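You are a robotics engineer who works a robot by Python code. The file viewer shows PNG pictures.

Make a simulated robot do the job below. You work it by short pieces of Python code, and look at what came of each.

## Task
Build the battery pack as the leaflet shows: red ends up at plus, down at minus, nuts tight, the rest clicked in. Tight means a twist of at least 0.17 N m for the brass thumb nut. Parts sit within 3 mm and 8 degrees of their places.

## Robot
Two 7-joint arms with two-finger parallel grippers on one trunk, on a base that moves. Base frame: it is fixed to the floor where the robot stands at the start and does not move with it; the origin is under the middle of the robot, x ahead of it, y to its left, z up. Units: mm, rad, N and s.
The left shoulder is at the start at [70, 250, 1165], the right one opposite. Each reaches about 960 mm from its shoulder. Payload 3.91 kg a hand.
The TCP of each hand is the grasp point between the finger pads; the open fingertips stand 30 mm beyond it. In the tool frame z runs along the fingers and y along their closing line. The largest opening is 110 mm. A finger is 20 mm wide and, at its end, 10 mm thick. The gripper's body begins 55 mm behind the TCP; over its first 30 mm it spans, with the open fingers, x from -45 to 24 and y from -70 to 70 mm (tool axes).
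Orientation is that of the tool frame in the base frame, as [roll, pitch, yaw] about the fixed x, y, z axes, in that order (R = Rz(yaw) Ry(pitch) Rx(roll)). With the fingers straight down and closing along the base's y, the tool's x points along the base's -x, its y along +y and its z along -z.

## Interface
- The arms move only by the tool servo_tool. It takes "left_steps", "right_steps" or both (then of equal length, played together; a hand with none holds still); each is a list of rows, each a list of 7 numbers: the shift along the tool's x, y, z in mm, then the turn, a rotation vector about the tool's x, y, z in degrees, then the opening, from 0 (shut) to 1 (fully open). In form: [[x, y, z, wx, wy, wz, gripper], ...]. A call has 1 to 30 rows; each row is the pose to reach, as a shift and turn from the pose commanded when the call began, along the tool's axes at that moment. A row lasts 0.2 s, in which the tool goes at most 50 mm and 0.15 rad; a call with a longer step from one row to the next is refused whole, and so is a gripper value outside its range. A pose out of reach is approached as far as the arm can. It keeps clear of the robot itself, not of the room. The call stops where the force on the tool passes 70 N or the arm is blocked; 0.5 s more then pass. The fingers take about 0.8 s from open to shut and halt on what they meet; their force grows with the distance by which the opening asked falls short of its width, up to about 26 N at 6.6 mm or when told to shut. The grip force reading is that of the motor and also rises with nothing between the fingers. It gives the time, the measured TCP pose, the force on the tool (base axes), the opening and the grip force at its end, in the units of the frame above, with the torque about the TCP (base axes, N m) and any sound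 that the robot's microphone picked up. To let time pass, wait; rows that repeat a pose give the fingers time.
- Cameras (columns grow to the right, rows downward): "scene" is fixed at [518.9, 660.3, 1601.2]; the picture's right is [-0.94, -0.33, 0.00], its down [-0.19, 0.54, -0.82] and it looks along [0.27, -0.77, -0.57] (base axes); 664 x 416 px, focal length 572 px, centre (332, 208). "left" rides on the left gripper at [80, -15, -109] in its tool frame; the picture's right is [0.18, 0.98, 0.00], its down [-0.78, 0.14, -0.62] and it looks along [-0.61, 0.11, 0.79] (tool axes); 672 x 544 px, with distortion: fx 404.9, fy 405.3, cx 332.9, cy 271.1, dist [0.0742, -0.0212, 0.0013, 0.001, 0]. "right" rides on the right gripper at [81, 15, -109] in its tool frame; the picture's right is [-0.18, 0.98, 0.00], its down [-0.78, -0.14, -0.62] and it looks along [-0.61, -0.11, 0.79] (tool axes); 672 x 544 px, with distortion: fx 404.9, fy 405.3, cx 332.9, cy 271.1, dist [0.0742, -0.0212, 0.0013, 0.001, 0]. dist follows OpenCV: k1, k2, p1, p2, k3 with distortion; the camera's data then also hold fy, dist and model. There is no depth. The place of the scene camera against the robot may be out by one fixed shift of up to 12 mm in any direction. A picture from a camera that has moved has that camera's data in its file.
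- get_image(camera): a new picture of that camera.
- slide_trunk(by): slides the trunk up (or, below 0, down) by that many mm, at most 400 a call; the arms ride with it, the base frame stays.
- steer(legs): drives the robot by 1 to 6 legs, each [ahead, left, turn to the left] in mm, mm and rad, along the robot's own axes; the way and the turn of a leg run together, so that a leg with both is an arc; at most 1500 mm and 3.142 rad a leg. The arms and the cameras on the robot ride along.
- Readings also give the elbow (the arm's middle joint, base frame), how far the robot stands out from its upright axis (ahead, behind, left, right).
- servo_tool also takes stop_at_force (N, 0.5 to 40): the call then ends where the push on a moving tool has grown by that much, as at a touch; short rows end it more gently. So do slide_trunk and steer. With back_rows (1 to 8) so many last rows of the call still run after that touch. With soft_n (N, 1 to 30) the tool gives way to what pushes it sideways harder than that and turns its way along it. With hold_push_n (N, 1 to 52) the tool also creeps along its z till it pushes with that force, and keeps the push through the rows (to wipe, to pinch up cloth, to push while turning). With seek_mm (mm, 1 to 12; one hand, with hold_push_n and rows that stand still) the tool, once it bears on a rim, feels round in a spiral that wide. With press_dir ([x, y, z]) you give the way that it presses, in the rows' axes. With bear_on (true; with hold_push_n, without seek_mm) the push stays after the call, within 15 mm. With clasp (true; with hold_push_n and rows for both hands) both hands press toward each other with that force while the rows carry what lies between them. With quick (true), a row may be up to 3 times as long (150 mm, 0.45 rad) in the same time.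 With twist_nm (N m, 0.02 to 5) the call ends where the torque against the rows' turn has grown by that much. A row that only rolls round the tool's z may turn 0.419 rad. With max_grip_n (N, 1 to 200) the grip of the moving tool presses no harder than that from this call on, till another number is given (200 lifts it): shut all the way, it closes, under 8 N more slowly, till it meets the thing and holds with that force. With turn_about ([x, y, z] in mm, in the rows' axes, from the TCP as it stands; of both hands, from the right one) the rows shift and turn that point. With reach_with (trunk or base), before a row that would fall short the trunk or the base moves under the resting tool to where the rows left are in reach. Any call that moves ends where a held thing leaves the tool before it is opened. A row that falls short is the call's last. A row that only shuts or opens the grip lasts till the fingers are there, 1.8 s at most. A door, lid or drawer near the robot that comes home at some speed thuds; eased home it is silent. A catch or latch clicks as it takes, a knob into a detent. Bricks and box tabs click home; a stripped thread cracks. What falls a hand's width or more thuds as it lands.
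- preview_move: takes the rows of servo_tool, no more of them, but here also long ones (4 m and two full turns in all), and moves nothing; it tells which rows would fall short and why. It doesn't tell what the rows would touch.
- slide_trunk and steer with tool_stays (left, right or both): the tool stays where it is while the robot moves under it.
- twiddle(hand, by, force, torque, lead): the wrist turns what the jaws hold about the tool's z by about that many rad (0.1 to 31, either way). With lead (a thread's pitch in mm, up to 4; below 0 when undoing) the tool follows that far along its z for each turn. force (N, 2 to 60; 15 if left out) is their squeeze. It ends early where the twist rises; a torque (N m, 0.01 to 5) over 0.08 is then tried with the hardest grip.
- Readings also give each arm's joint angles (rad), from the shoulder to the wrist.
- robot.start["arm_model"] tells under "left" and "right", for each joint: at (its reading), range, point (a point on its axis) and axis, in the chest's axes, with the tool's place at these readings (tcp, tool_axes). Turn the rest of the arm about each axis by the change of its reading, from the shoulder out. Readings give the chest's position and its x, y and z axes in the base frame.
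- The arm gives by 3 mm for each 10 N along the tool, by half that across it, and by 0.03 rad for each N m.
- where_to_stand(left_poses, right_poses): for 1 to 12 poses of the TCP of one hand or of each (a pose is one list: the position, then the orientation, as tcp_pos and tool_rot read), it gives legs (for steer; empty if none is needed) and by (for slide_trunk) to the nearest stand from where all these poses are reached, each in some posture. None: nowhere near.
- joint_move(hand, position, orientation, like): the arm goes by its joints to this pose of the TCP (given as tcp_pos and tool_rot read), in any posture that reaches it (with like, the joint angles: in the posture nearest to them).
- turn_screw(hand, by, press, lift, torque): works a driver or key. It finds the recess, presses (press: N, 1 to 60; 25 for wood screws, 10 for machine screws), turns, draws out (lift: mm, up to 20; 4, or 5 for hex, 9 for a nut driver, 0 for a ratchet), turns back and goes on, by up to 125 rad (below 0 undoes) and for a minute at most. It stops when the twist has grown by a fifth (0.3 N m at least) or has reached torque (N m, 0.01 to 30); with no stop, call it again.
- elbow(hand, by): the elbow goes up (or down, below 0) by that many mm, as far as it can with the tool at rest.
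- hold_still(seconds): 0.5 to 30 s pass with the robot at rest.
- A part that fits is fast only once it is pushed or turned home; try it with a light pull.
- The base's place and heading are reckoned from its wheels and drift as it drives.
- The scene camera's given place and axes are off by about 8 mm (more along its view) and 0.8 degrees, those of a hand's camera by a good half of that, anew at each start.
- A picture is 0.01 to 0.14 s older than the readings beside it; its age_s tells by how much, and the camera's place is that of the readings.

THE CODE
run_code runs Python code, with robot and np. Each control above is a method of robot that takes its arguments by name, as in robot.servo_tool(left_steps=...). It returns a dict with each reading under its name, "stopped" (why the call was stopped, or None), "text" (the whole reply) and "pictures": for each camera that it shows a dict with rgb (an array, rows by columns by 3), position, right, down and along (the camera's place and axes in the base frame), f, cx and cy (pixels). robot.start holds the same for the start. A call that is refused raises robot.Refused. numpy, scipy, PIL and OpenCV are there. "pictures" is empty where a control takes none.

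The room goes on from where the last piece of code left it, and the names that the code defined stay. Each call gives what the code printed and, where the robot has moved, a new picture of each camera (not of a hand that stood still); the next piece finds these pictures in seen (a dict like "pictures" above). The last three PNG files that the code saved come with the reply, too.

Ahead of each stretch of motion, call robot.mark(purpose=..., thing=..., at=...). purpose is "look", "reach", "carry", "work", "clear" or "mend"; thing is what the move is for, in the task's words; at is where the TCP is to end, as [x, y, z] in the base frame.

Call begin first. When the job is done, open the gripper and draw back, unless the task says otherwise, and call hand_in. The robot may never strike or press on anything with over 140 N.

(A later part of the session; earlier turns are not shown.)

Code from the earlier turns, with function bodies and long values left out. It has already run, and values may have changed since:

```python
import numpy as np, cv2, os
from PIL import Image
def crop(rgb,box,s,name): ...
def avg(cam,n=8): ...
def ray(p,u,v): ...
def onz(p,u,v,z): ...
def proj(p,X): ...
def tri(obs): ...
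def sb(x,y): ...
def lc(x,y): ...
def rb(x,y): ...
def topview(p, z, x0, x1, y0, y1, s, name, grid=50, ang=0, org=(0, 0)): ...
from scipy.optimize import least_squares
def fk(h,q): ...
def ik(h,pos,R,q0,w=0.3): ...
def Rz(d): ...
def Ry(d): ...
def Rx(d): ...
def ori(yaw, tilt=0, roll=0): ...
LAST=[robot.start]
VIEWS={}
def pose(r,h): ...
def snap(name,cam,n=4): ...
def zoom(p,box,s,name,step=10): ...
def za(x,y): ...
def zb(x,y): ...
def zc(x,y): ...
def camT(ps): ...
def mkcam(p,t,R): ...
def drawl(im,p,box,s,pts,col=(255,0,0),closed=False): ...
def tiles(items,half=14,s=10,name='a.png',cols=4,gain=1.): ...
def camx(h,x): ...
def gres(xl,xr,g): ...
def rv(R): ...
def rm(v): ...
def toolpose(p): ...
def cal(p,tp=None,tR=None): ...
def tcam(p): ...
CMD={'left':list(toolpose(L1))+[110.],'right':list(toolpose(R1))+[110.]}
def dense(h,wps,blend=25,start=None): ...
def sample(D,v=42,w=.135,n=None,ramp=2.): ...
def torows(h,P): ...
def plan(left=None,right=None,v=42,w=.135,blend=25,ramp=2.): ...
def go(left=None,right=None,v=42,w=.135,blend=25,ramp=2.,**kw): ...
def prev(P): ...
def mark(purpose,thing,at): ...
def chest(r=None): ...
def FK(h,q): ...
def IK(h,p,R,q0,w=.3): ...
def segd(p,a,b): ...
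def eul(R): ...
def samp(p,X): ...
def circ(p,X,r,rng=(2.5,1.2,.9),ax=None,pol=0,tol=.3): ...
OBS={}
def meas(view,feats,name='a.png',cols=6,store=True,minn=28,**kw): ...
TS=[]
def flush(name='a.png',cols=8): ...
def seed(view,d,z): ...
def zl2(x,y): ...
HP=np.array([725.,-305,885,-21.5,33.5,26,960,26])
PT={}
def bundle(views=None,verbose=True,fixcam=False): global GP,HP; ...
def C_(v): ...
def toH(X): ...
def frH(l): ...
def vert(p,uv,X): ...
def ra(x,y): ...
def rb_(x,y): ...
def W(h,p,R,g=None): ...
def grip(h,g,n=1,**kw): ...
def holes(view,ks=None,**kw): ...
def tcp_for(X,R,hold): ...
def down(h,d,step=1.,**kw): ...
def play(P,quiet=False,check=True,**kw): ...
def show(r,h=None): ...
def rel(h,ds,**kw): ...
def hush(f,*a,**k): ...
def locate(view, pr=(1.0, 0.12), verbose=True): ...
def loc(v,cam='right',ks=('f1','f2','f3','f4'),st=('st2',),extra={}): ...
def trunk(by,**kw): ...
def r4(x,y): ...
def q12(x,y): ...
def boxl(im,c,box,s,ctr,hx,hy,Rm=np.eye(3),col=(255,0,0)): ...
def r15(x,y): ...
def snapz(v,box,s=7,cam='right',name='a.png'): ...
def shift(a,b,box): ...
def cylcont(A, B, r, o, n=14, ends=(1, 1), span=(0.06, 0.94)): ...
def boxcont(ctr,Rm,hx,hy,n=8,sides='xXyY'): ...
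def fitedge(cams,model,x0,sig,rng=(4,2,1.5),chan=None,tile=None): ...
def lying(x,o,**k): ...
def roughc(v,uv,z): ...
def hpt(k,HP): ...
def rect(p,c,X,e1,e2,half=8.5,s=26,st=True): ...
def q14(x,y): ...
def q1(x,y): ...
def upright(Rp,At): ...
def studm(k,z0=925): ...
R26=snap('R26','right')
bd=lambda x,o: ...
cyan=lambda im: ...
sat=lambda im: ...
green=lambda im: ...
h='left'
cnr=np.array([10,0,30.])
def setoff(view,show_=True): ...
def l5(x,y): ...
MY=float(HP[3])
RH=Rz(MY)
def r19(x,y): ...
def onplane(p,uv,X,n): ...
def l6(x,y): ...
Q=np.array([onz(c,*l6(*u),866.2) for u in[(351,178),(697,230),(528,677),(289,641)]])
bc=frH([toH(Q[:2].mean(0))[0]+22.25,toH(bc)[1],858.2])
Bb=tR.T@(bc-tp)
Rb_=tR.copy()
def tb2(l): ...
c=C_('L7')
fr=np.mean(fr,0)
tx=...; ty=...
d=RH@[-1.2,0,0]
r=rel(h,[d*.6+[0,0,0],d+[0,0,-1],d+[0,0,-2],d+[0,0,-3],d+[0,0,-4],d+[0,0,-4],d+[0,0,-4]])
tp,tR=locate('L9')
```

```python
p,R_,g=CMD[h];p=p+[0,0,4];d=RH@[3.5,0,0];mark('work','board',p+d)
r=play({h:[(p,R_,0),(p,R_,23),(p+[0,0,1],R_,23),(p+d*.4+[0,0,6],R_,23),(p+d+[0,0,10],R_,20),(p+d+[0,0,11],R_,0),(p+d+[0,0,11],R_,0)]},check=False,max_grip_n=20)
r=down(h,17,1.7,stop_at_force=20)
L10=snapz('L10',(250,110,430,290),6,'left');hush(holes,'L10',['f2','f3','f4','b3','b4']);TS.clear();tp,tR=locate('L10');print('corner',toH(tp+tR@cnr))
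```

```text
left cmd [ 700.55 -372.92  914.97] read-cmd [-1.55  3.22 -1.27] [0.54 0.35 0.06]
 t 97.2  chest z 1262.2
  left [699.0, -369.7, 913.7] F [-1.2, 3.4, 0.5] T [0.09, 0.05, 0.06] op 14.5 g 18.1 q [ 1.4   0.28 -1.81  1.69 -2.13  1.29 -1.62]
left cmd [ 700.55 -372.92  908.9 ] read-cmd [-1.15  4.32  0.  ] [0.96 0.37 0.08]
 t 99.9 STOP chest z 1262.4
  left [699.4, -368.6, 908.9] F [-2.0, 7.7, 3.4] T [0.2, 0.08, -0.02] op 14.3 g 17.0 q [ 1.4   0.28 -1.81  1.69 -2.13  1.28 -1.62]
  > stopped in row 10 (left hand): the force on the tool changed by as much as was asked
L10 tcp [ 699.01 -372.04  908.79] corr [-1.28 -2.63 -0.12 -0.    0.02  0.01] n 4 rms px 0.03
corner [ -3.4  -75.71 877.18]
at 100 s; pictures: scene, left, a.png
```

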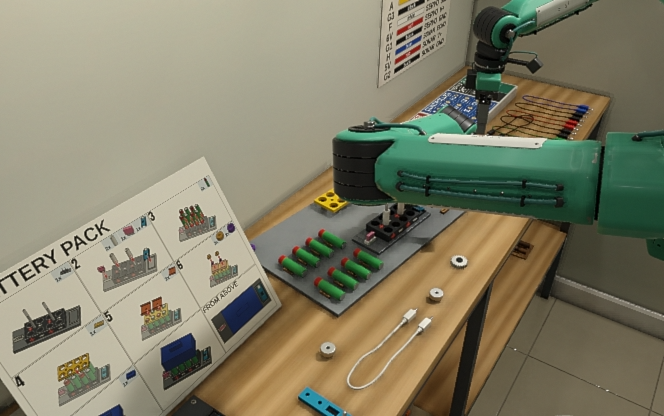

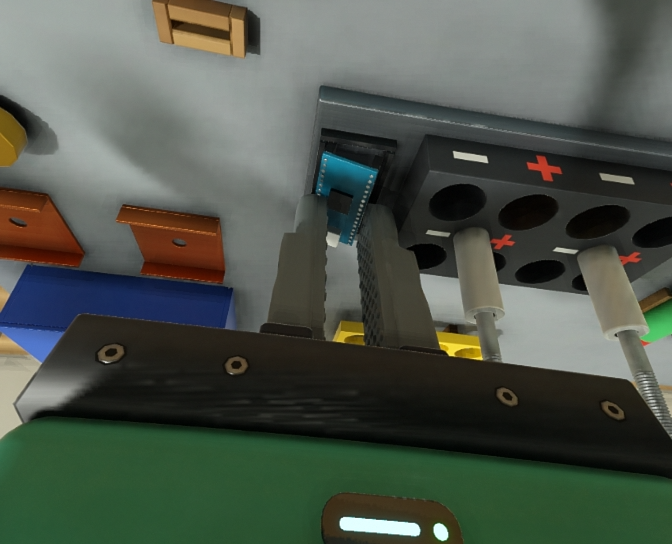

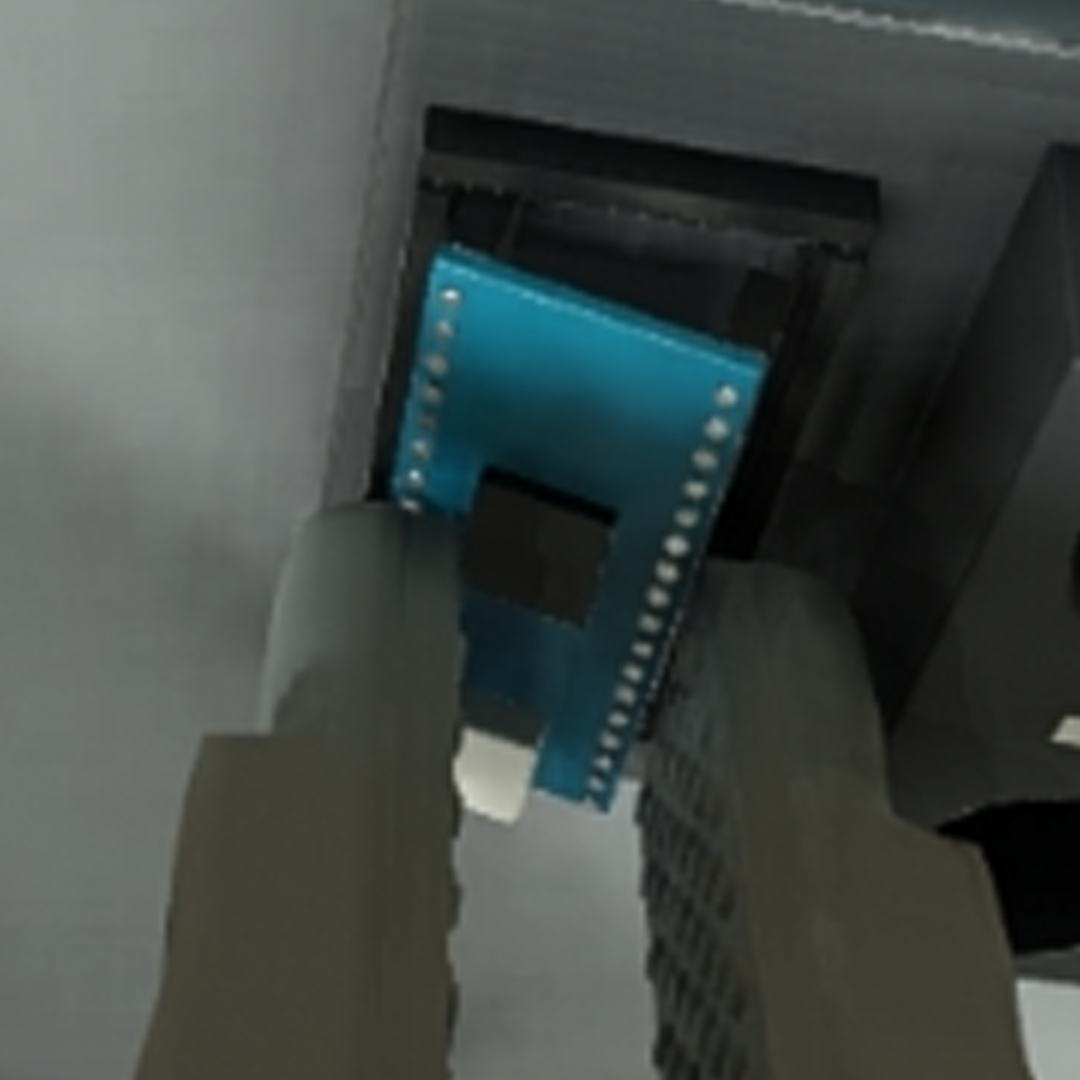

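```python
mark('mend','board',CMD[h][0]+[0,0,14]);p,R_,g=CMD[h]
r=play({h:[(p+[0,0,.5],R_,23),(p+[0,0,1],R_,23),(p+[0,0,6],R_,23),(p+[0,0,12],R_,23)]},check=False)
L11=snapz('L11',(250,90,430,270),6,'left');hush(holes,'L11',['f2','f3','f4','b3','b4']);TS.clear();tp,tR=locate('L11');print('corner',toH(tp+tR@cnr))
```

```text
left cmd [ 700.55 -372.92  920.9 ] read-cmd [ 0.15  0.52 -0.9 ] [0.43 0.21 0.1 ]
 t 102.3  chest z 1262.6
  left [700.7, -372.4, 920.0] F [0.1, 0.1, -0.2] T [-0.03, -0.01, -0.04] op 23.3 g 0.1 q [ 1.41  0.28 -1.8   1.7  -2.12  1.29 -1.62]
L11 tcp [ 699.8  -375.6   918.93] corr [-1.62 -3.35 -0.89 -0.04  0.04  0.01] n 4 rms px 0.05
corner [ -1.15 -78.98 887.32]
at 102 s; pictures: scene, left, a.png
```

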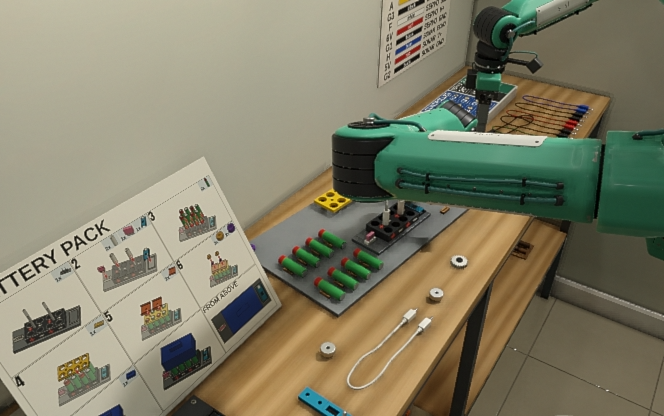

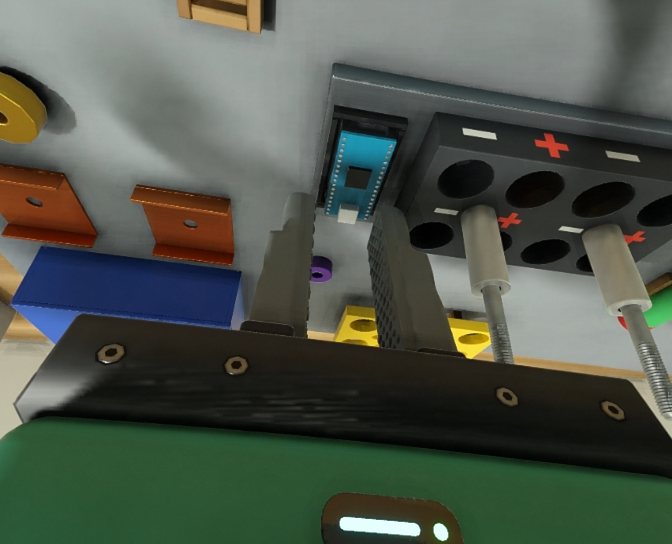

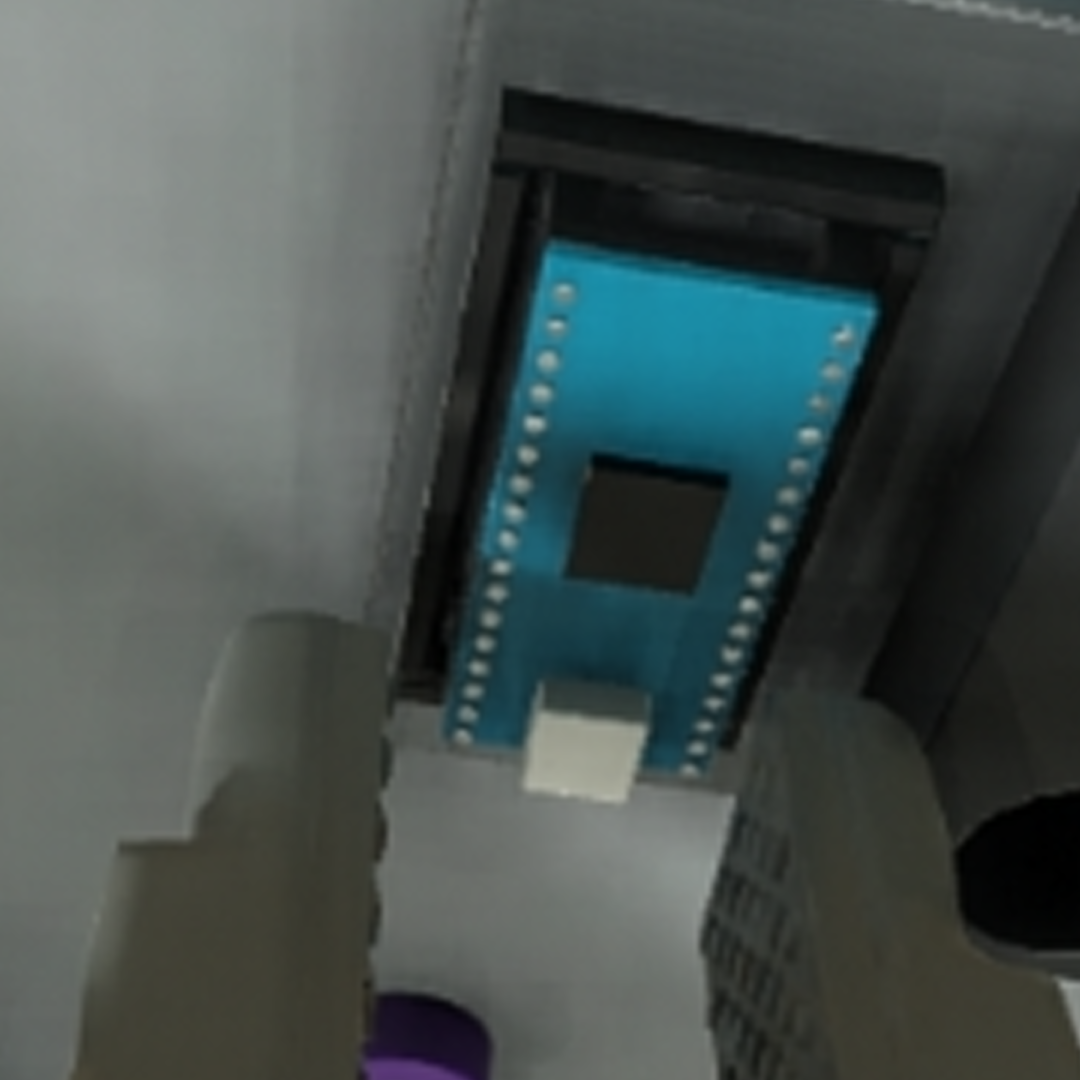

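```python
def holdercheck(v,feats,ks):
    for k in [k for (vv,k) in OBS if vv==v]: OBS.pop((v,k))
    VIEWS[v].pop('best',None)
    hush(meas,v,{k:(PT[k],rr) for k,rr in feats.items()},rng=(2.5,1,.8));locate(v)
    o=hush(meas,v,{k:(hpt(k,HP),9.5) for k in ks},store=False,rng=(4,2,1,.8))
    for k in o: print('  ',k,RH.T@(o[k]['X']-hpt(k,HP)),round(o[k]['r'],2),o[k]['n'])
for v in('L7','L9','L10','L11'): holdercheck(v,{'p1':3.3,'p2':3.3,'w1':3.},['f2','f3','f4','b3'])
TS.clear()
R27=snap('R27','right');S2=snap('S2','scene',6)
print(shift(R26,R27,(335,145,430,205)),shift(R26,R27,(600,200,672,240)))
Image.fromarray(np.hstack([zoom(R26,(500,160,672,320),4,None),zoom(R27,(500,160,672,320),4,None)])).save('a.png')
```

```text
L7 tcp [ 699.63 -374.59  912.13] corr [ 1.13 -1.32 -0.1   0.21 -0.09 -0.32] n 3 rms px 0.23
   f2 [ 1.97 -0.34  0.  ] 9.47 59
   f3 [ 1.75 -0.27  0.  ] 9.46 58
   f4 [ 1.5  -0.22  0.  ] 9.49 60
   b3 [ 1.78 -0.61  0.  ] 9.54 31
L9 tcp [ 697.66 -371.91  904.13] corr [-0.58 -0.99  0.25  0.26 -0.07 -0.01] n 3 rms px 0.37
   f2 [0.83 1.1  0.  ] 9.6 59
   f3 [0.68 0.72 0.  ] 9.56 59
   f4 [0.52 0.46 0.  ] 9.58 60
   b3 [ 3.5  -3.02  0.  ] 10.34 33
L10 tcp [ 699.28 -369.99  909.64] corr [-1.02 -0.57  0.73  0.37 -0.23 -0.09] n 3 rms px 0.39
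   f2 [1.25 3.88 0.  ] 9.67 57
   f3 [0.98 3.31 0.  ] 9.67 60
   f4 [0.72 2.86 0.  ] 9.66 60
   b3 [ 0.76 -3.15  0.  ] 10.5 30
L11 tcp [ 700.7  -373.56  918.62] corr [-0.72 -1.31 -1.2   0.04  0.03  0.01] n 3 rms px 0.11
   f2 [-0.05  2.11  0.  ] 9.49 59
   f3 [-0.1   2.11  0.  ] 9.46 60
   f4 [-0.18  2.12  0.  ] 9.51 60
   b3 [-0.94  1.05  0.  ] 9.43 24
(array([0.  , 1.26], dtype=float32), 0.972) (array([1.88, 1.22], dtype=float32), 0.952)
at 102 s; pictures: a.png
```

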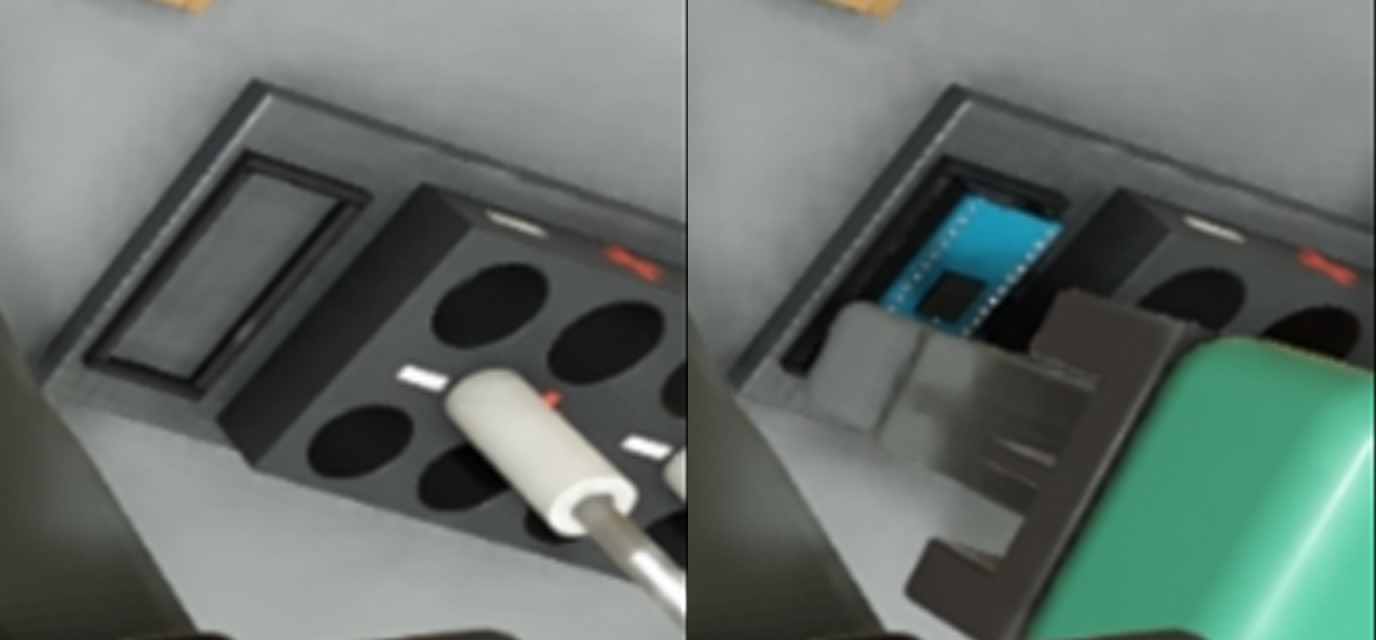

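```python
def track(view,pr=(1.2,.1),ph=(2.,.7),verbose=True,belief=True):
    global MY,RH
    p=VIEWS[view];tp,tR=toolpose(p);fs=[f for (v,f) in OBS if v==view and (hpt(f,HP) is not None or f in PT)];uv=np.array([OBS[(view,f)] for f in fs])
    def hp(d): x=HP.copy();x[:2]+=d[6:8];x[3]+=d[8];return x
    sg=np.array([.2 if hpt(f,HP) is not None else .4 for f in fs])[:,None]
    def res(d):
        X=np.array([hpt(f,hp(d)) if hpt(f,HP) is not None else PT[f] for f in fs])
        return np.r_[((proj(cal(p,tp+d[:3],rm(np.radians(d[3:6]))@tR),X)-uv)/sg).ravel(),d[:3]/pr[0],d[3:6]/pr[1],d[6:8]/ph[0],d[8]/ph[1]]
    s=least_squares(res,np.zeros(9),loss='soft_l1',f_scale=2.5);d=s.x;p['best']=(tp+d[:3],rm(np.radians(d[3:6]))@tR);HP[:]=hp(d);MY=float(HP[3]);RH=Rz(MY)
    if verbose: print(view,'corr',d[:6],'holder moved',d[6:],'->',HP[:4],'n',len(fs),'rms',np.sqrt((s.fun[:-9]**2).mean()).round(2))
    if belief: setoff(view,False)
    return p['best']
HP0=HP.copy();HP[:2]+=(RH@[-.1,2.1,0])[:2]
hush(holes,'L11',['f2','f3','f4']);TS.clear();tp,tR=track('L11',ph=(.5,.3));print(toH(tp+tR@cnr))
c=C_('L11');print([toH(onz(c,250+x/6,90+y/6,875.4)) for x,y in[(547,249),(877,305),(712,781),(442,741)]])
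tq=frH([-.5,-76,886])-tR@cnr;mark('work','board',tq-[0,0,10])
p,R_,g=CMD[h]
r=play({h:[((p+tq)/2,R_,10),(tq,R_,0),(tq,R_,0)]},check=False)
r=down(h,19,1.7,stop_at_force=20)
L12=snapz('L12',(250,110,430,290),6,'left');hush(holes,'L12',['f2','f3','f4']);TS.clear();tp,tR=track('L12',ph=(.5,.3));print('corner',toH(tp+tR@cnr))
```

```text
L11 corr [-0.79 -1.24 -1.15  0.03  0.01  0.01] holder moved [-0.01  0.05 -0.13] -> [ 731.55 -300.74  884.65  -21.83] n 6 rms 0.23
[ -0.85 -78.81 887.05]
[array([-21.35, -85.43, 875.4 ]), array([-21.36, -65.47, 875.4 ]), array([ 23.66, -64.47, 875.4 ]), array([ 23.66, -85.09, 875.4 ])]
left cmd [ 702.01 -371.    917.61] read-cmd [-0.71  2.6   0.79] [-0.41 -0.09 -0.03]
 t 103.2  chest z 1262.6
  left [701.3, -368.4, 918.4] F [-0.8, 0.3, 0.2] T [0.01, 0.0, 0.02] op 1.2 g 0.1 q [ 1.41  0.29 -1.8   1.7  -2.13  1.28 -1.62]
left cmd [ 702.01 -371.    909.2 ] read-cmd [-0.41  1.3   0.  ] [-0.31 -0.44 -0.01]
 t 106.3 STOP chest z 1262.5
  left [701.6, -369.7, 909.2] F [0.0, -0.9, 3.4] T [0.0, -0.01, 0.03] op 1.2 g 0.0 q [ 1.4   0.28 -1.81  1.69 -2.15  1.27 -1.62]
  > heard: snap
  > stopped in row 12 (left hand): the force on the tool changed by as much as was asked
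L12 corr [ 0.07 -0.79  0.49  0.   -0.   -0.  ] holder moved [-0.01  0.13 -0.02] -> [ 731.54 -300.61  884.65  -21.86] n 3 rms 0.08
corner [ -0.5  -75.95 878.17]
at 106 s; pictures: scene, left, a.png
```

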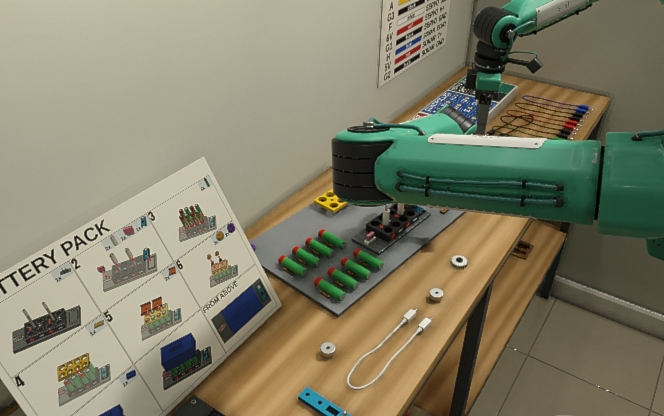

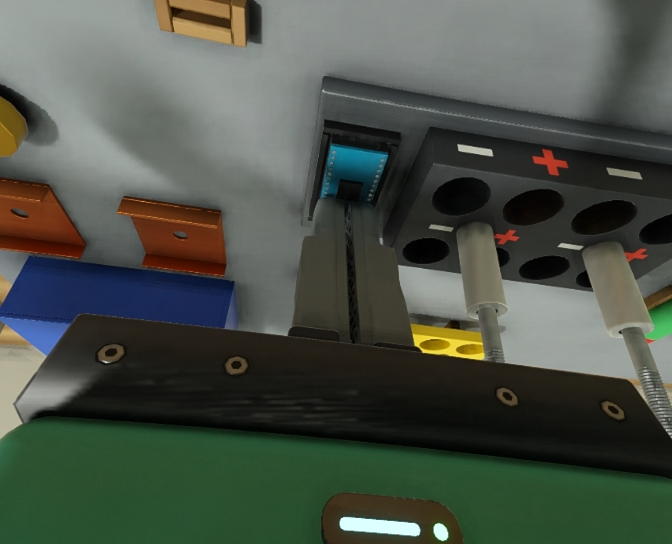

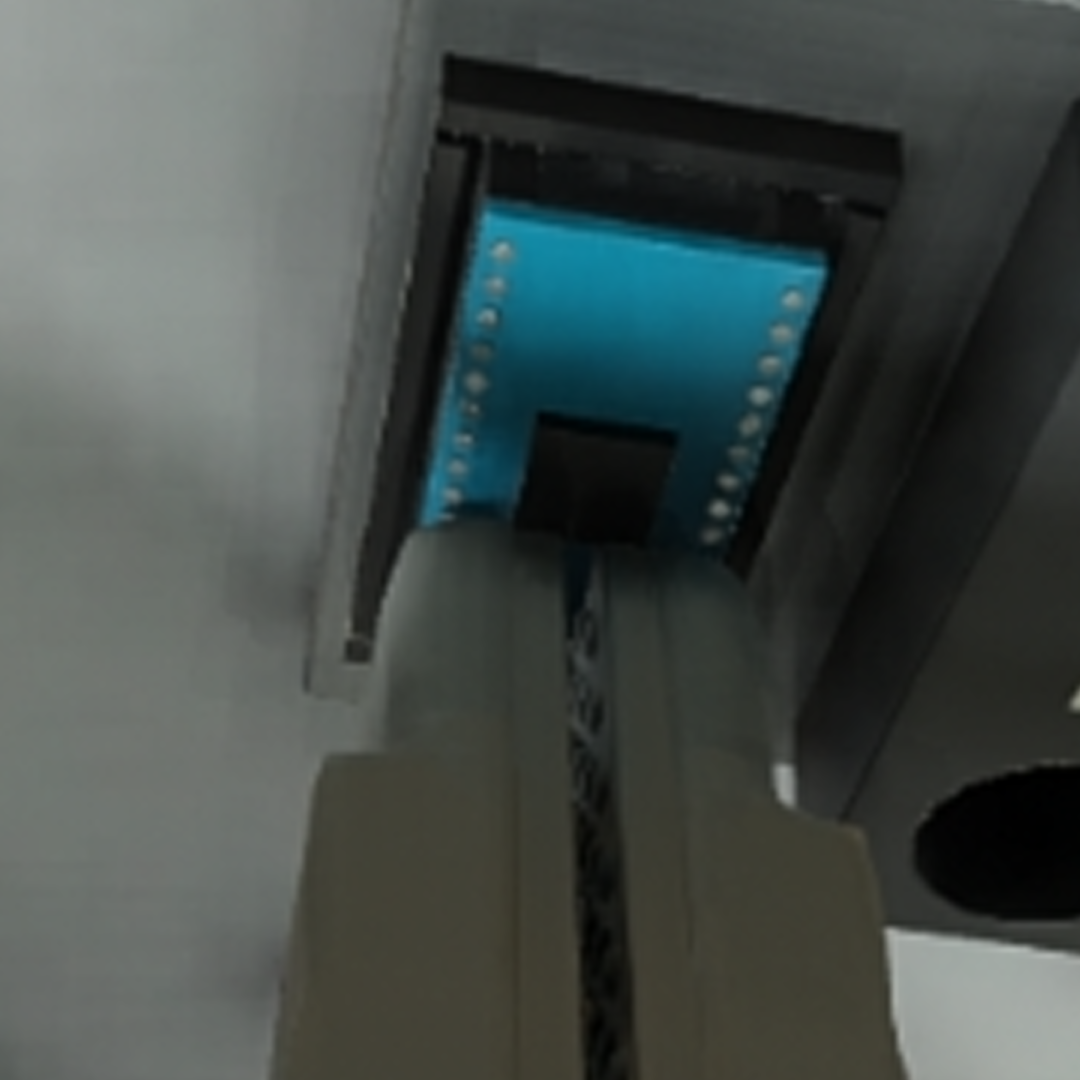

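```python
c=C_('R17') if 0 else None
hush(meas,'R17',{k:(PT[k],9.9) for k in('yf1','yf2')},rng=(3,1,.8));TS.clear();HPc=HP.copy();locate('R17')
zoom(VIEWS['R17'],(95,20,335,160),5.5,'a.png');zoom(VIEWS['R16'],(370,0,610,100),5.5,'b.png');zoom(VIEWS['R8'],(500,0,672,330),4,'c.png');
```

```text
R17 tcp [ 758.57 -232.31  906.23] corr [ 1.04  0.35 -0.05  0.   -0.01  0.03] n 1 rms px 0.01
at 106 s; pictures: a.png, b.png, c.png
```

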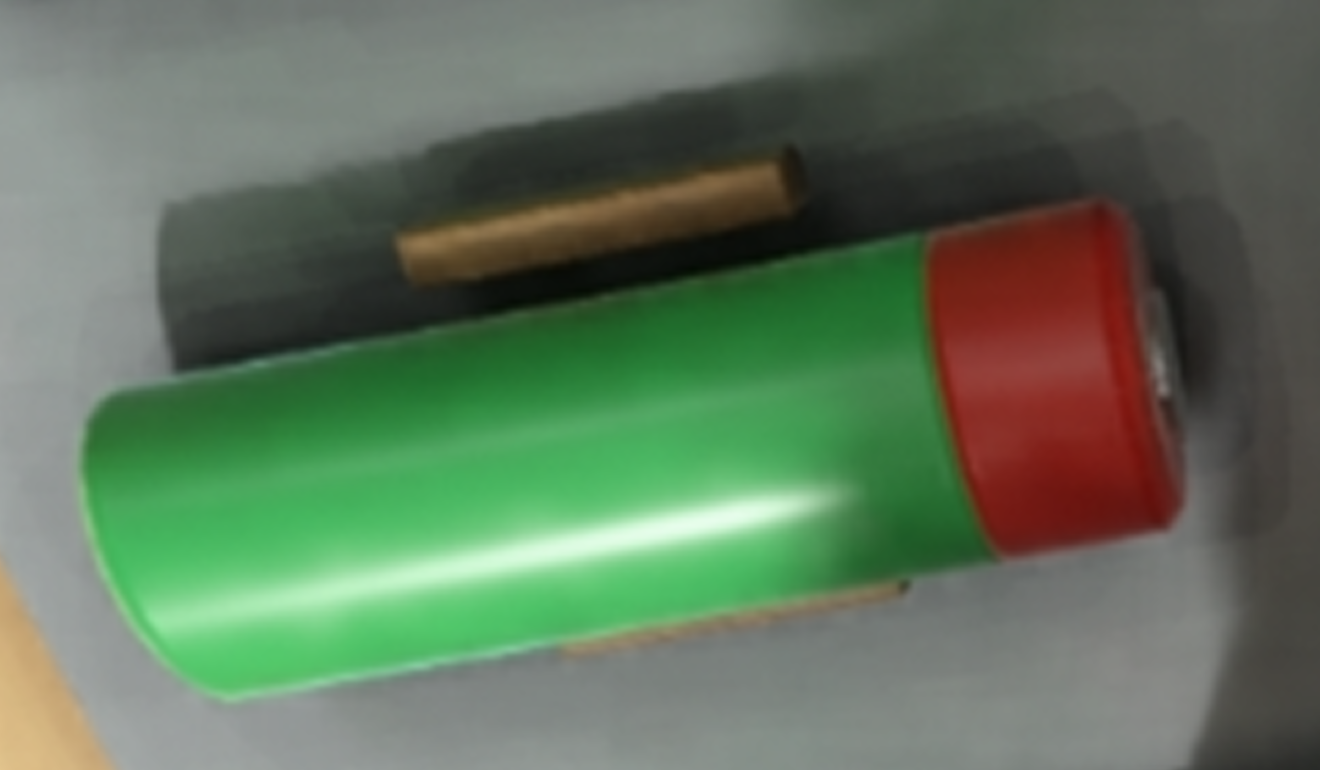

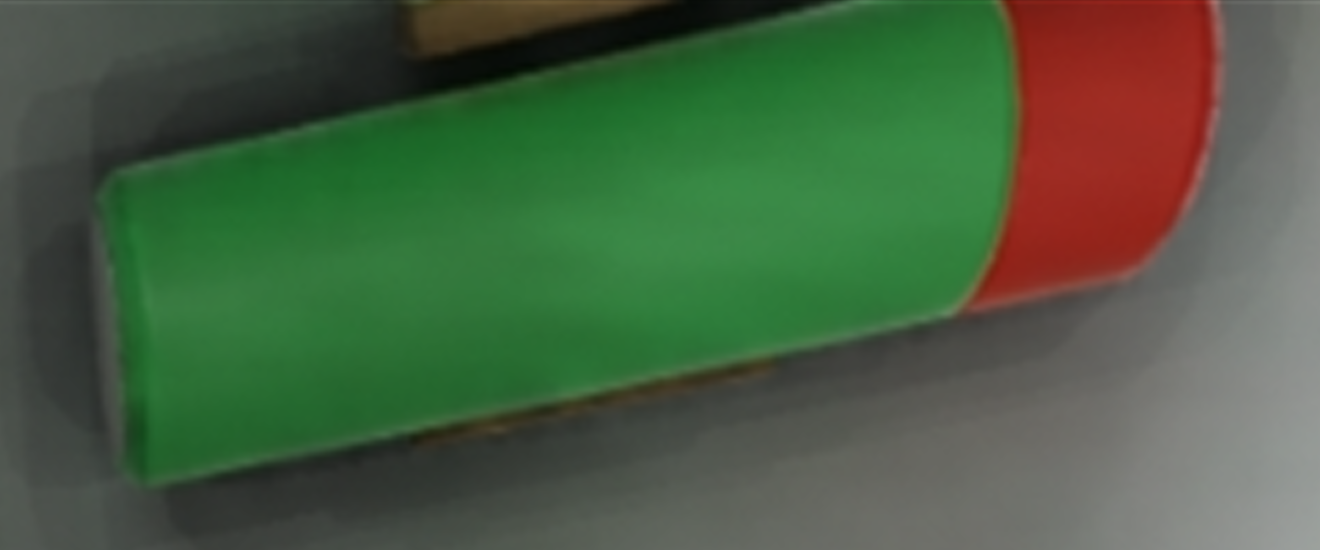

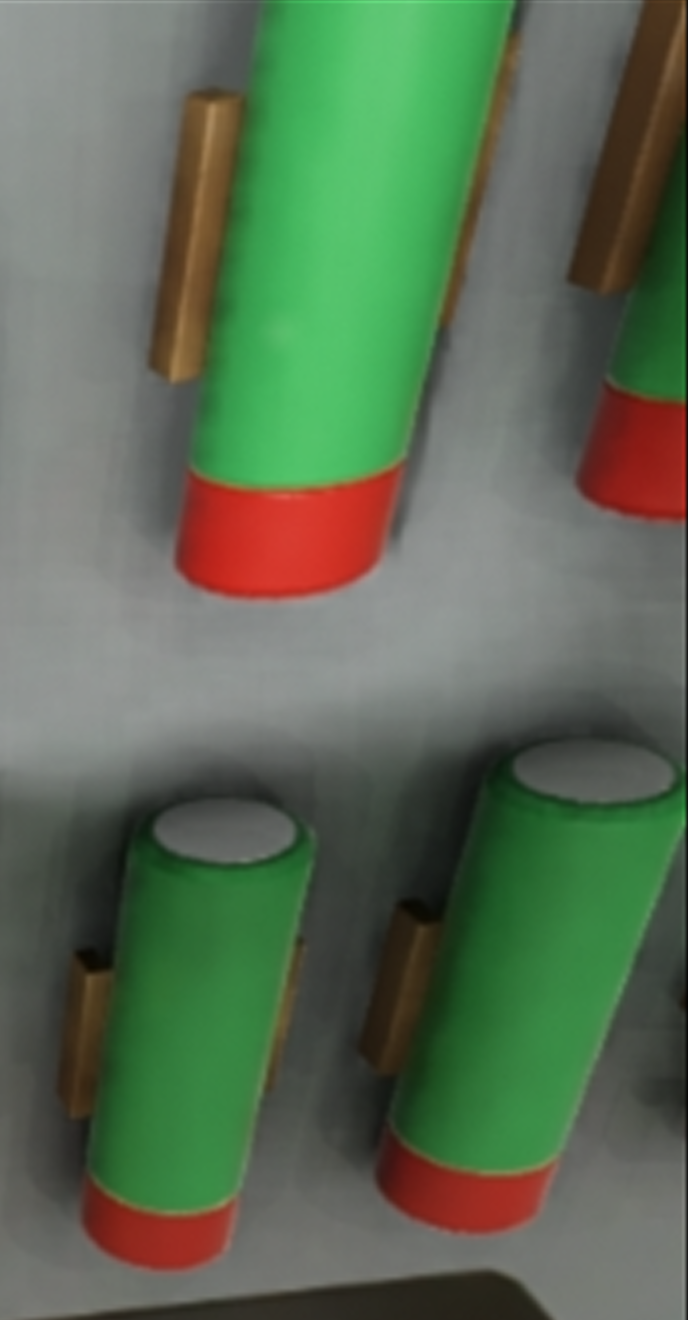

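```python
chroma=lambda im: (im.max(2)-im.min(2))/(im.max(2)+25)*100
H0=lambda X: Rz(-HP0[3])@(np.array(X)-[HP0[0],HP0[1],0])
F0=lambda l: Rz(HP0[3])@np.array(l,float)+[HP0[0],HP0[1],0]
def cellm(x,o): return lying(x,o,span=(.05,.95))
x,q,n=fitedge([C_(v) for v in('R16','L1','L2','L3','R7','R14')],cellm,np.r_[F0([-31,124.5,868]),-21.7,64,9.1],[3,3,3,2,3,.5],rng=(4,2.5,1.5),chan=chroma,tile=250);print(x,H0(x[:3]),q,n)
x,q,n=fitedge([C_(v) for v in('R16','R8','L2','L3','R7','R14')],cellm,np.r_[F0([63,124.5,868]),-21.7,64,9.1],[3,3,3,2,3,.5],rng=(4,2.5,1.5),chan=chroma,tile=250);print(x,H0(x[:3]),q,n)
flush('a.png',cols=6)
c=C_('R16');print('rail',[H0(onz(c,u,v,862)) for u,v in[(182,62),(246,50)]])
# hole floor: the brass contact
for v in('R7','R14'):
    for z in(868,870,872):
        o=circ(C_(v),np.r_[hpt('f2',HP0)[:2],z],4.5,rng=(2,1,.8),pol=-1);print(v,z,H0(o['X']),round(o['r'],2),o['n'])
```

```text
[ 746.24 -174.8   869.11  -21.86   61.68    8.81] [-33.05 124.59 869.11] 0.61 171
[ 834.33 -210.03  868.28  -21.74   61.4     8.84] [ 61.82 124.44 868.28] 0.55 225
rail [array([-46.13, 136.74, 862.  ]), array([-21.56, 136.5 , 862.  ])]
R7 868 [-17.19  12.99 868.  ] 4.74 29
R7 870 [-17.75  13.26 870.  ] 4.73 30
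R7 872 [-18.28  13.48 872.  ] 4.69 30
R14 868 [-17.17  13.06 868.  ] 4.71 42
R14 870 [-17.65  13.26 870.  ] 4.68 42
R14 872 [-18.15  13.46 872.  ] 4.65 41
at 106 s; pictures: a.png
```

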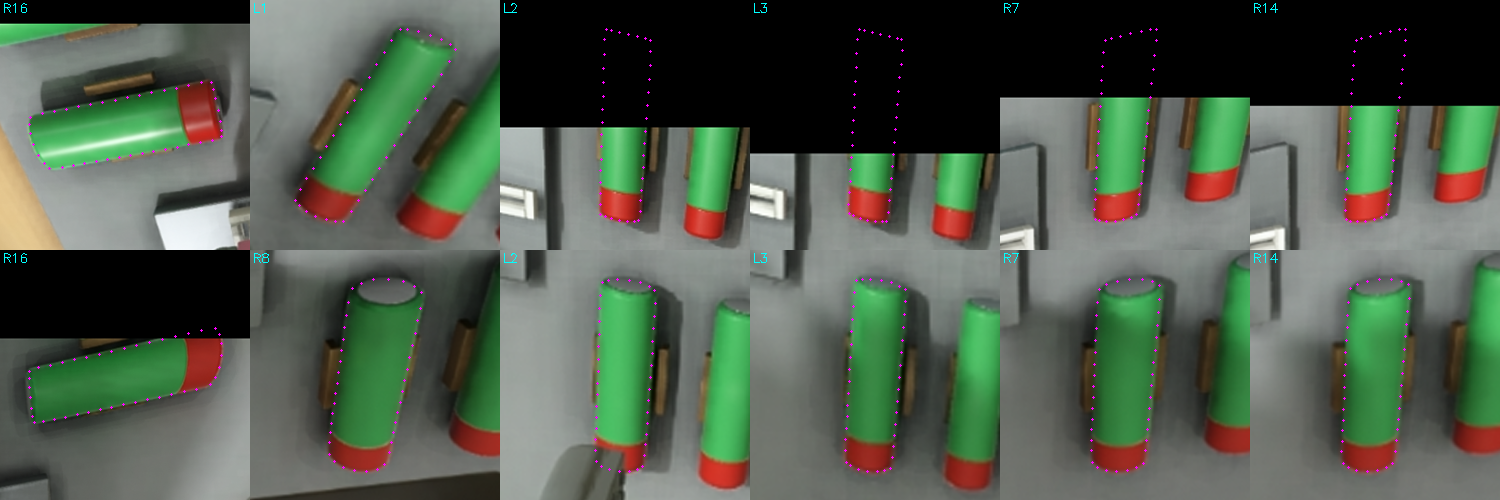

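```python
def boxpts(x0,x1,y0,y1,z0,z1,st=1.5):
    g=[np.linspace(a,b,max(2,int((b-a)/st)+1)) for a,b in((x0,x1),(y0,y1),(z0,z1))];G=np.stack(np.meshgrid(*g,indexing='ij'),-1)
    m=np.zeros(G.shape[:3],bool);m[[0,-1]]=1;m[:,[0,-1]]=1;m[:,:,[0,-1]]=1;return G[m]
def handpts(op,h='left'):
    P=[]
    for sg in(1,-1):
        for (t,z0,z1,st) in((10,5,31,1.5),(16,-55,5,2.5)):
            Q=boxpts(-10,10,op/2,op/2+t,z0,z1,st);Q[:,1]*=sg;P.append(Q)
    P.append(boxpts(-45,24,-64,64,-100,-55,5));cy=-15 if h=='left' else 15;P.append(boxpts(64,104,cy-20,cy+20,-133,-93,8))
    return np.vstack(P)
def dcyl(P,x,y,r,z1):
    a=np.hypot(P[:,0]-x,P[:,1]-y)-r;b=P[:,2]-z1;return np.where((a>0)&(b>0),np.hypot(a,b),np.maximum(a,b)).min()
def dbox(P,x0,x1,y0,y1,z1):
    d=np.c_[np.maximum(x0-P[:,0],P[:,0]-x1),np.maximum(y0-P[:,1],P[:,1]-y1),P[:,2]-z1];return (np.linalg.norm(np.maximum(d,0),axis=1)+np.minimum(d.max(1),0)).min()
HOLE={a+b:((-17 if a=='f' else 17),(2.5-int(b))*26) for a in'fb' for b in'1234'}
ZT=932.3
def clear(P,occ):
    d=[dcyl(P,0,y,3,956.7) for y in(26,-26)]+[dcyl(P,0,y,6.6,918.7) for y in(26,-26)]+[dcyl(P,*HOLE[k],9.1,ZT) for k in occ]+[dbox(P,-30,30,-54,54,884.7),dbox(P,-3,3,66,86,886)]
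    return min(d)
def cellgrip(al,s1,d,camtop_pick):
    # cell top centre and downward axis in the tool frame, for a pick leaning al degrees
    R_=ori(0,al,180 if camtop_pick else 0);c1=np.array([-10 if camtop_pick else 10,0,30.])
    ax=R_.T@[1,0,0];up=R_.T@[0,0,1.];return c1+up*d-ax*s1,ax
def placeR(yaw,al,camtop_pick): return ori(yaw+180,-(90-al),180 if camtop_pick else 0)   # fingers point along yaw
HPT={op:handpts(op) for op in(18,23)}
def clr(k,occ,yaw,al=45,s1=6,d=7,ct=False,dz=0,op=23):
    T,ax=cellgrip(al,s1,d,ct);R_=placeR(yaw,al,ct);return clear((HPT[op]-T)@R_.T+[*HOLE[k],ZT+dz],occ)
T,ax=cellgrip(45,6,7,False);print(T,ax,placeR(0,45,False)@ax,placeR(0,45,False)[:,2],placeR(0,45,True)@cellgrip(45,6,7,True)[1])
yaws=np.arange(-180,180,7.5)
def scan(k,occ,**kw):
    c=np.array([clr(k,occ,y,**kw) for y in yaws]);print(k,occ,' '.join('%g:%.1f'%(y,v) for y,v in zip(yaws,c) if v>0.3))
for k,occ in[('f3',[]),('b3',['f3']),('f3',['b3']),('f2',['f3','b3']),('f2',['f3']),('f2',['b3']),('b2',['f3','b3']),('b2',['f3','b3','f2']),('f2',['f3','b3','b2']),('f3',['f2','b2']),('f3',['f2','b2','b3']),('f1',['f2','b2']),('f1',['f2','b2','b1']),('b1',['f2','b2','f1']),('f4',['f3','b3']),('f4',['f3','b3','b4']),('b4',['f3','b3','f4'])]: scan(k,occ)
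```

```text
[ 9.29  0.   20.81] [-0.71  0.    0.71] [ 0. -0. -1.] [ 0.71 -0.   -0.71] [ 0. -0. -1.]
f3 [] -60:3.7 -52.5:6.8 -45:9.1 -37.5:10.8 -30:11.7 -22.5:10.3 -15:9.1 -7.5:7.9 0:6.3 7.5:4.5 15:2.4 127.5:2.1 135:4.2 142.5:6.5 150:4.3 157.5:2.1 165:0.3
b3 ['f3'] -180:6.3 -172.5:7.9 -165:9.1 -157.5:10.3 -150:11.7 -142.5:10.2 -135:7.4 -127.5:5.0 -120:3.1 165:2.4 172.5:4.5
f3 ['b3'] -60:3.1 -52.5:5.0 -45:7.4 -37.5:10.2 -30:11.7 -22.5:10.3 -15:9.1 -7.5:7.9 0:6.3 7.5:4.5 15:2.4
f2 ['f3', 'b3'] -135:1.6 -127.5:2.1
f2 ['f3'] -135:1.6 -127.5:2.1
f2 ['b3'] -157.5:0.6 -150:4.0 -142.5:6.5 -135:4.2 -127.5:2.1 -15:2.4 -7.5:4.5 0:6.3 7.5:7.9 15:9.1 22.5:10.3 30:10.9 37.5:10.8 45:9.1 52.5:6.8 60:3.7
b2 ['f3', 'b3'] -52.5:2.1 -45:1.6
b2 ['f3', 'b3', 'f2'] 
f2 ['f3', 'b3', 'b2'] 
f3 ['f2', 'b2'] 127.5:2.1 135:1.6
f3 ['f2', 'b2', 'b3'] 
f1 ['f2', 'b2'] -90:2.3 -82.5:4.4 -75:6.3 -67.5:7.3 -60:5.7 -52.5:3.8 -45:1.6
f1 ['f2', 'b2', 'b1'] -90:2.3 -82.5:3.1 -75:2.3 -67.5:2.1 -60:3.1 -52.5:3.8 -45:1.6
b1 ['f2', 'b2', 'f1'] -135:1.6 -127.5:3.8 -120:3.1 -112.5:2.1 -105:2.3 -97.5:3.1 -90:2.3
f4 ['f3', 'b3'] 45:1.6 52.5:3.8 60:5.7 67.5:7.3 75:6.3 82.5:4.4 90:2.3
f4 ['f3', 'b3', 'b4'] 45:1.6 52.5:3.8 60:3.1 67.5:2.1 75:2.3 82.5:3.1 90:2.3
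b4 ['f3', 'b3', 'f4'] 90:2.3 97.5:3.1 105:2.3 112.5:2.1 120:3.1 127.5:3.8 135:1.6
at 106 s; pictures: none, as the robot has not moved
```

```python
yaws=np.arange(-180,180,5)
for k,occ in[('f2',['f3','b3','b2']),('b2',['f3','b3','f2'])]:
  for al,s1,d in[(45,6,7),(45,3,7),(50,5,7),(50,3,7),(35,1,7)]:
    for dz in(0,4,7,10):
        c=np.array([clr(k,occ,y,al=al,s1=s1,d=d,dz=dz,op=23) for y in yaws]);i=np.argsort(-c)[:4]
        print(k,al,s1,'dz',dz,[(int(yaws[j]),round(float(c[j]),1)) for j in i])
  break
qL=np.array(LAST[0]['left_joint angles']);qR=np.array(LAST[0]['right_joint angles'])
def reach(h,p,R_):
    best=None
    for q7 in(-2.2,-.7,.8,2.2):
        q0=np.r_[1.4,.5,-1.7,1.6,-1.9,1.3,q7];q,e=IK(h,p,R_,q0,.3)
        sc=e*10+np.linalg.norm((q-q0)[:6])
        if best is None or sc<best[0]: best=(sc,q,e)
    return best[1],round(best[2],1)
for hh,k,yaw in[('left','f3',-25),('left','b3',-150),('left','b3',-130),('left','b3',45),('left','b2',-50),('left','b2',150),('left','b2',180),('left','f2',0),('left','f2',-130),('left','f1',-70),('left','f1',-55),('left','b1',-95),('left','b1',-110),('left','f4',55),('left','b4',95),('right','f4',70),('right','b4',97),('right','b2',150),('right','f2',30)]:
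    for ct in(True,False):
        T,ax=cellgrip(45,6,7,ct);R_=RH@placeR(yaw,45,ct);print(hh,k,yaw,'camera below' if ct else 'camera on top',*reach(hh,frH([*HOLE[k],ZT+15])-R_@T,R_))
```

```text
f2 45 6 dz 0 [(-120, -1.2), (-115, -1.4), (80, -2.1), (85, -2.1)]
f2 45 6 dz 4 [(-120, -1.2), (100, -1.3), (-115, -1.4), (80, -1.7)]
f2 45 6 dz 7 [(-145, -0.8), (-120, -1.2), (100, -1.3), (-115, -1.4)]
f2 45 6 dz 10 [(-145, 1.1), (-150, 0.0), (-140, -0.0), (-135, -0.8)]
f2 45 3 dz 0 [(-120, -1.2), (-115, -1.4), (100, -1.5), (80, -1.7)]
f2 45 3 dz 4 [(-145, -0.8), (-120, -1.2), (100, -1.3), (-115, -1.4)]
f2 45 3 dz 7 [(-145, 1.1), (-150, 0.0), (-140, -0.0), (-135, -0.8)]
f2 45 3 dz 10 [(-145, 3.1), (-140, 2.0), (-150, 1.9), (-155, 0.9)]
f2 50 5 dz 0 [(-120, -1.2), (100, -1.3), (-115, -1.4), (80, -1.7)]
f2 50 5 dz 4 [(100, -0.6), (-120, -1.1), (95, -1.4), (-115, -1.4)]
f2 50 5 dz 7 [(-145, 0.2), (95, 0.2), (-140, 0.1), (100, -0.6)]
f2 50 5 dz 10 [(-145, 2.1), (-140, 1.6), (-150, 1.1), (95, 0.8)]
f2 50 3 dz 0 [(-120, -1.1), (100, -1.2), (-115, -1.4), (80, -1.7)]
f2 50 3 dz 4 [(95, 0.1), (-140, -0.6), (100, -0.6), (-145, -0.6)]
f2 50 3 dz 7 [(-145, 1.4), (-140, 1.0), (95, 0.8), (90, 0.4)]
f2 50 3 dz 10 [(-145, 3.7), (-140, 2.9), (-150, 2.5), (90, 2.0)]
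f2 35 1 dz 0 [(-120, -1.2), (-115, -1.4), (80, -2.1), (85, -2.2)]
f2 35 1 dz 4 [(-120, -1.1), (-150, -1.2), (-115, -1.4), (100, -1.5)]
f2 35 1 dz 7 [(-150, 0.4), (-145, 0.1), (-140, -0.5), (-155, -0.9)]
f2 35 1 dz 10 [(-145, 2.1), (-150, 1.7), (-140, 1.1), (-155, 0.5)]
left f3 -25 camera below [ 1.19  0.67 -1.64  2.09 -2.72  1.08 -1.93] 0.0
left f3 -25 camera on top [ 1.53  0.6  -2.04  2.09 -2.74  0.96  1.54] 0.0
left b3 -150 camera below [ 1.25  0.26 -1.42  0.94 -1.14  1.76  1.18] 0.0
left b3 -150 camera on top [ 1.25  0.26 -1.41  0.94 -1.15  1.77 -1.96] 0.0
left b3 -130 camera below [ 1.22  0.42 -1.42  1.16 -1.08  1.49  1.48] 0.0
left b3 -130 camera on top [ 1.22  0.42 -1.4   1.16 -1.09  1.5  -1.65] 0.0
left b3 45 camera below [ 1.56  0.11 -2.02  1.67 -2.18  1.7  -0.73] 0.0
left b3 45 camera on top [ 1.53  0.13 -1.98  1.67 -2.22  1.73  2.38] 0.0
left b2 -50 camera below [ 1.34  0.79 -1.75  1.92 -2.21  0.57 -2.64] 0.0
left b2 -50 camera on top [ 1.27  0.8  -1.66  1.92 -2.2   0.61  0.44] 0.0
left b2 150 camera below [ 1.5  -0.06 -2.1   0.72 -1.08  1.96  0.16] 0.0
left b2 150 camera on top [ 1.5  -0.05 -2.06  0.74 -1.11  1.96 -2.95] 3.3
left b2 180 camera below [ 1.39  0.09 -1.76  0.72 -1.09  1.95  0.63] 0.0
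left b2 180 camera on top [ 1.39  0.09 -1.75  0.72 -1.1   1.96 -2.51] 0.0
left f2 0 camera below [ 1.41  0.53 -1.91  2.09 -2.71  1.39 -1.35] 0.0
left f2 0 camera on top [ 1.34  0.55 -1.82  2.09 -2.74  1.42  1.72] 0.0
left f2 -130 camera below [ 1.14  0.52 -1.3   1.32 -1.16  1.52  1.55] 0.0
left f2 -130 camera on top [ 1.22  0.54 -1.44  1.32 -1.06  1.45 -1.63] 0.0
left f1 -70 camera below [ 1.12  0.89 -1.46  1.88 -1.62  0.68  2.73] 0.0
left f1 -70 camera on top [ 1.13  0.89 -1.47  1.88 -1.62  0.68 -0.41] 0.0
left f1 -55 camera below [ 1.41  0.89 -1.85  1.99 -2.11  0.48 -2.78] 0.0
left f1 -55 camera on top [ 1.29  0.9  -1.71  1.99 -2.09  0.55  0.28] 0.0
left b1 -95 camera below [ 1.09  0.73 -1.3   1.54 -1.23  1.07  2.02] 0.0
left b1 -95 camera on top [ 1.07  0.72 -1.28  1.54 -1.24  1.09 -1.12] 0.0
left b1 -110 camera below [ 1.11  0.63 -1.27  1.38 -1.17  1.31  1.76] 0.0
left b1 -110 camera on top [ 1.09  0.63 -1.25  1.38 -1.18  1.32 -1.38] 0.0
left f4 55 camera below [ 1.53  0.02 -1.98  1.61 -2.06  1.83 -0.57] 0.0
left f4 55 camera on top [ 1.51  0.03 -1.96  1.61 -2.08  1.84  2.56] 0.0
left b4 95 camera below [ 1.48 -0.12 -1.94  1.06 -1.73  1.96 -0.34] 0.0
left b4 95 camera on top [ 1.48 -0.12 -1.94  1.06 -1.73  1.96  2.8 ] 0.0
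right f4 70 camera below [ 1.46  0.58 -1.91  1.87 -2.04  0.46 -2.8 ] 0.0
right f4 70 camera on top [ 1.29  0.61 -1.68  1.87 -2.02  0.6   0.2 ] 0.0
right b4 97 camera below [ 1.11  0.51 -1.34  1.52 -1.4   0.97  2.27] 0.0
right b4 97 camera on top [ 1.1   0.5  -1.33  1.52 -1.41  0.98 -0.87] 0.0
right b2 150 camera below [ 1.24  0.01 -1.35  0.76 -1.2   1.7   1.29] 0.0
right b2 150 camera on top [ 1.23  0.01 -1.34  0.76 -1.21  1.7  -1.85] 0.0
right f2 30 camera below [ 1.22  0.34 -1.67  1.92 -2.71  1.2  -1.83] 0.0
right f2 30 camera on top [ 1.19  0.34 -1.64  1.92 -2.72  1.21  1.27] 0.0
at 106 s; pictures: none, as the robot has not moved
```

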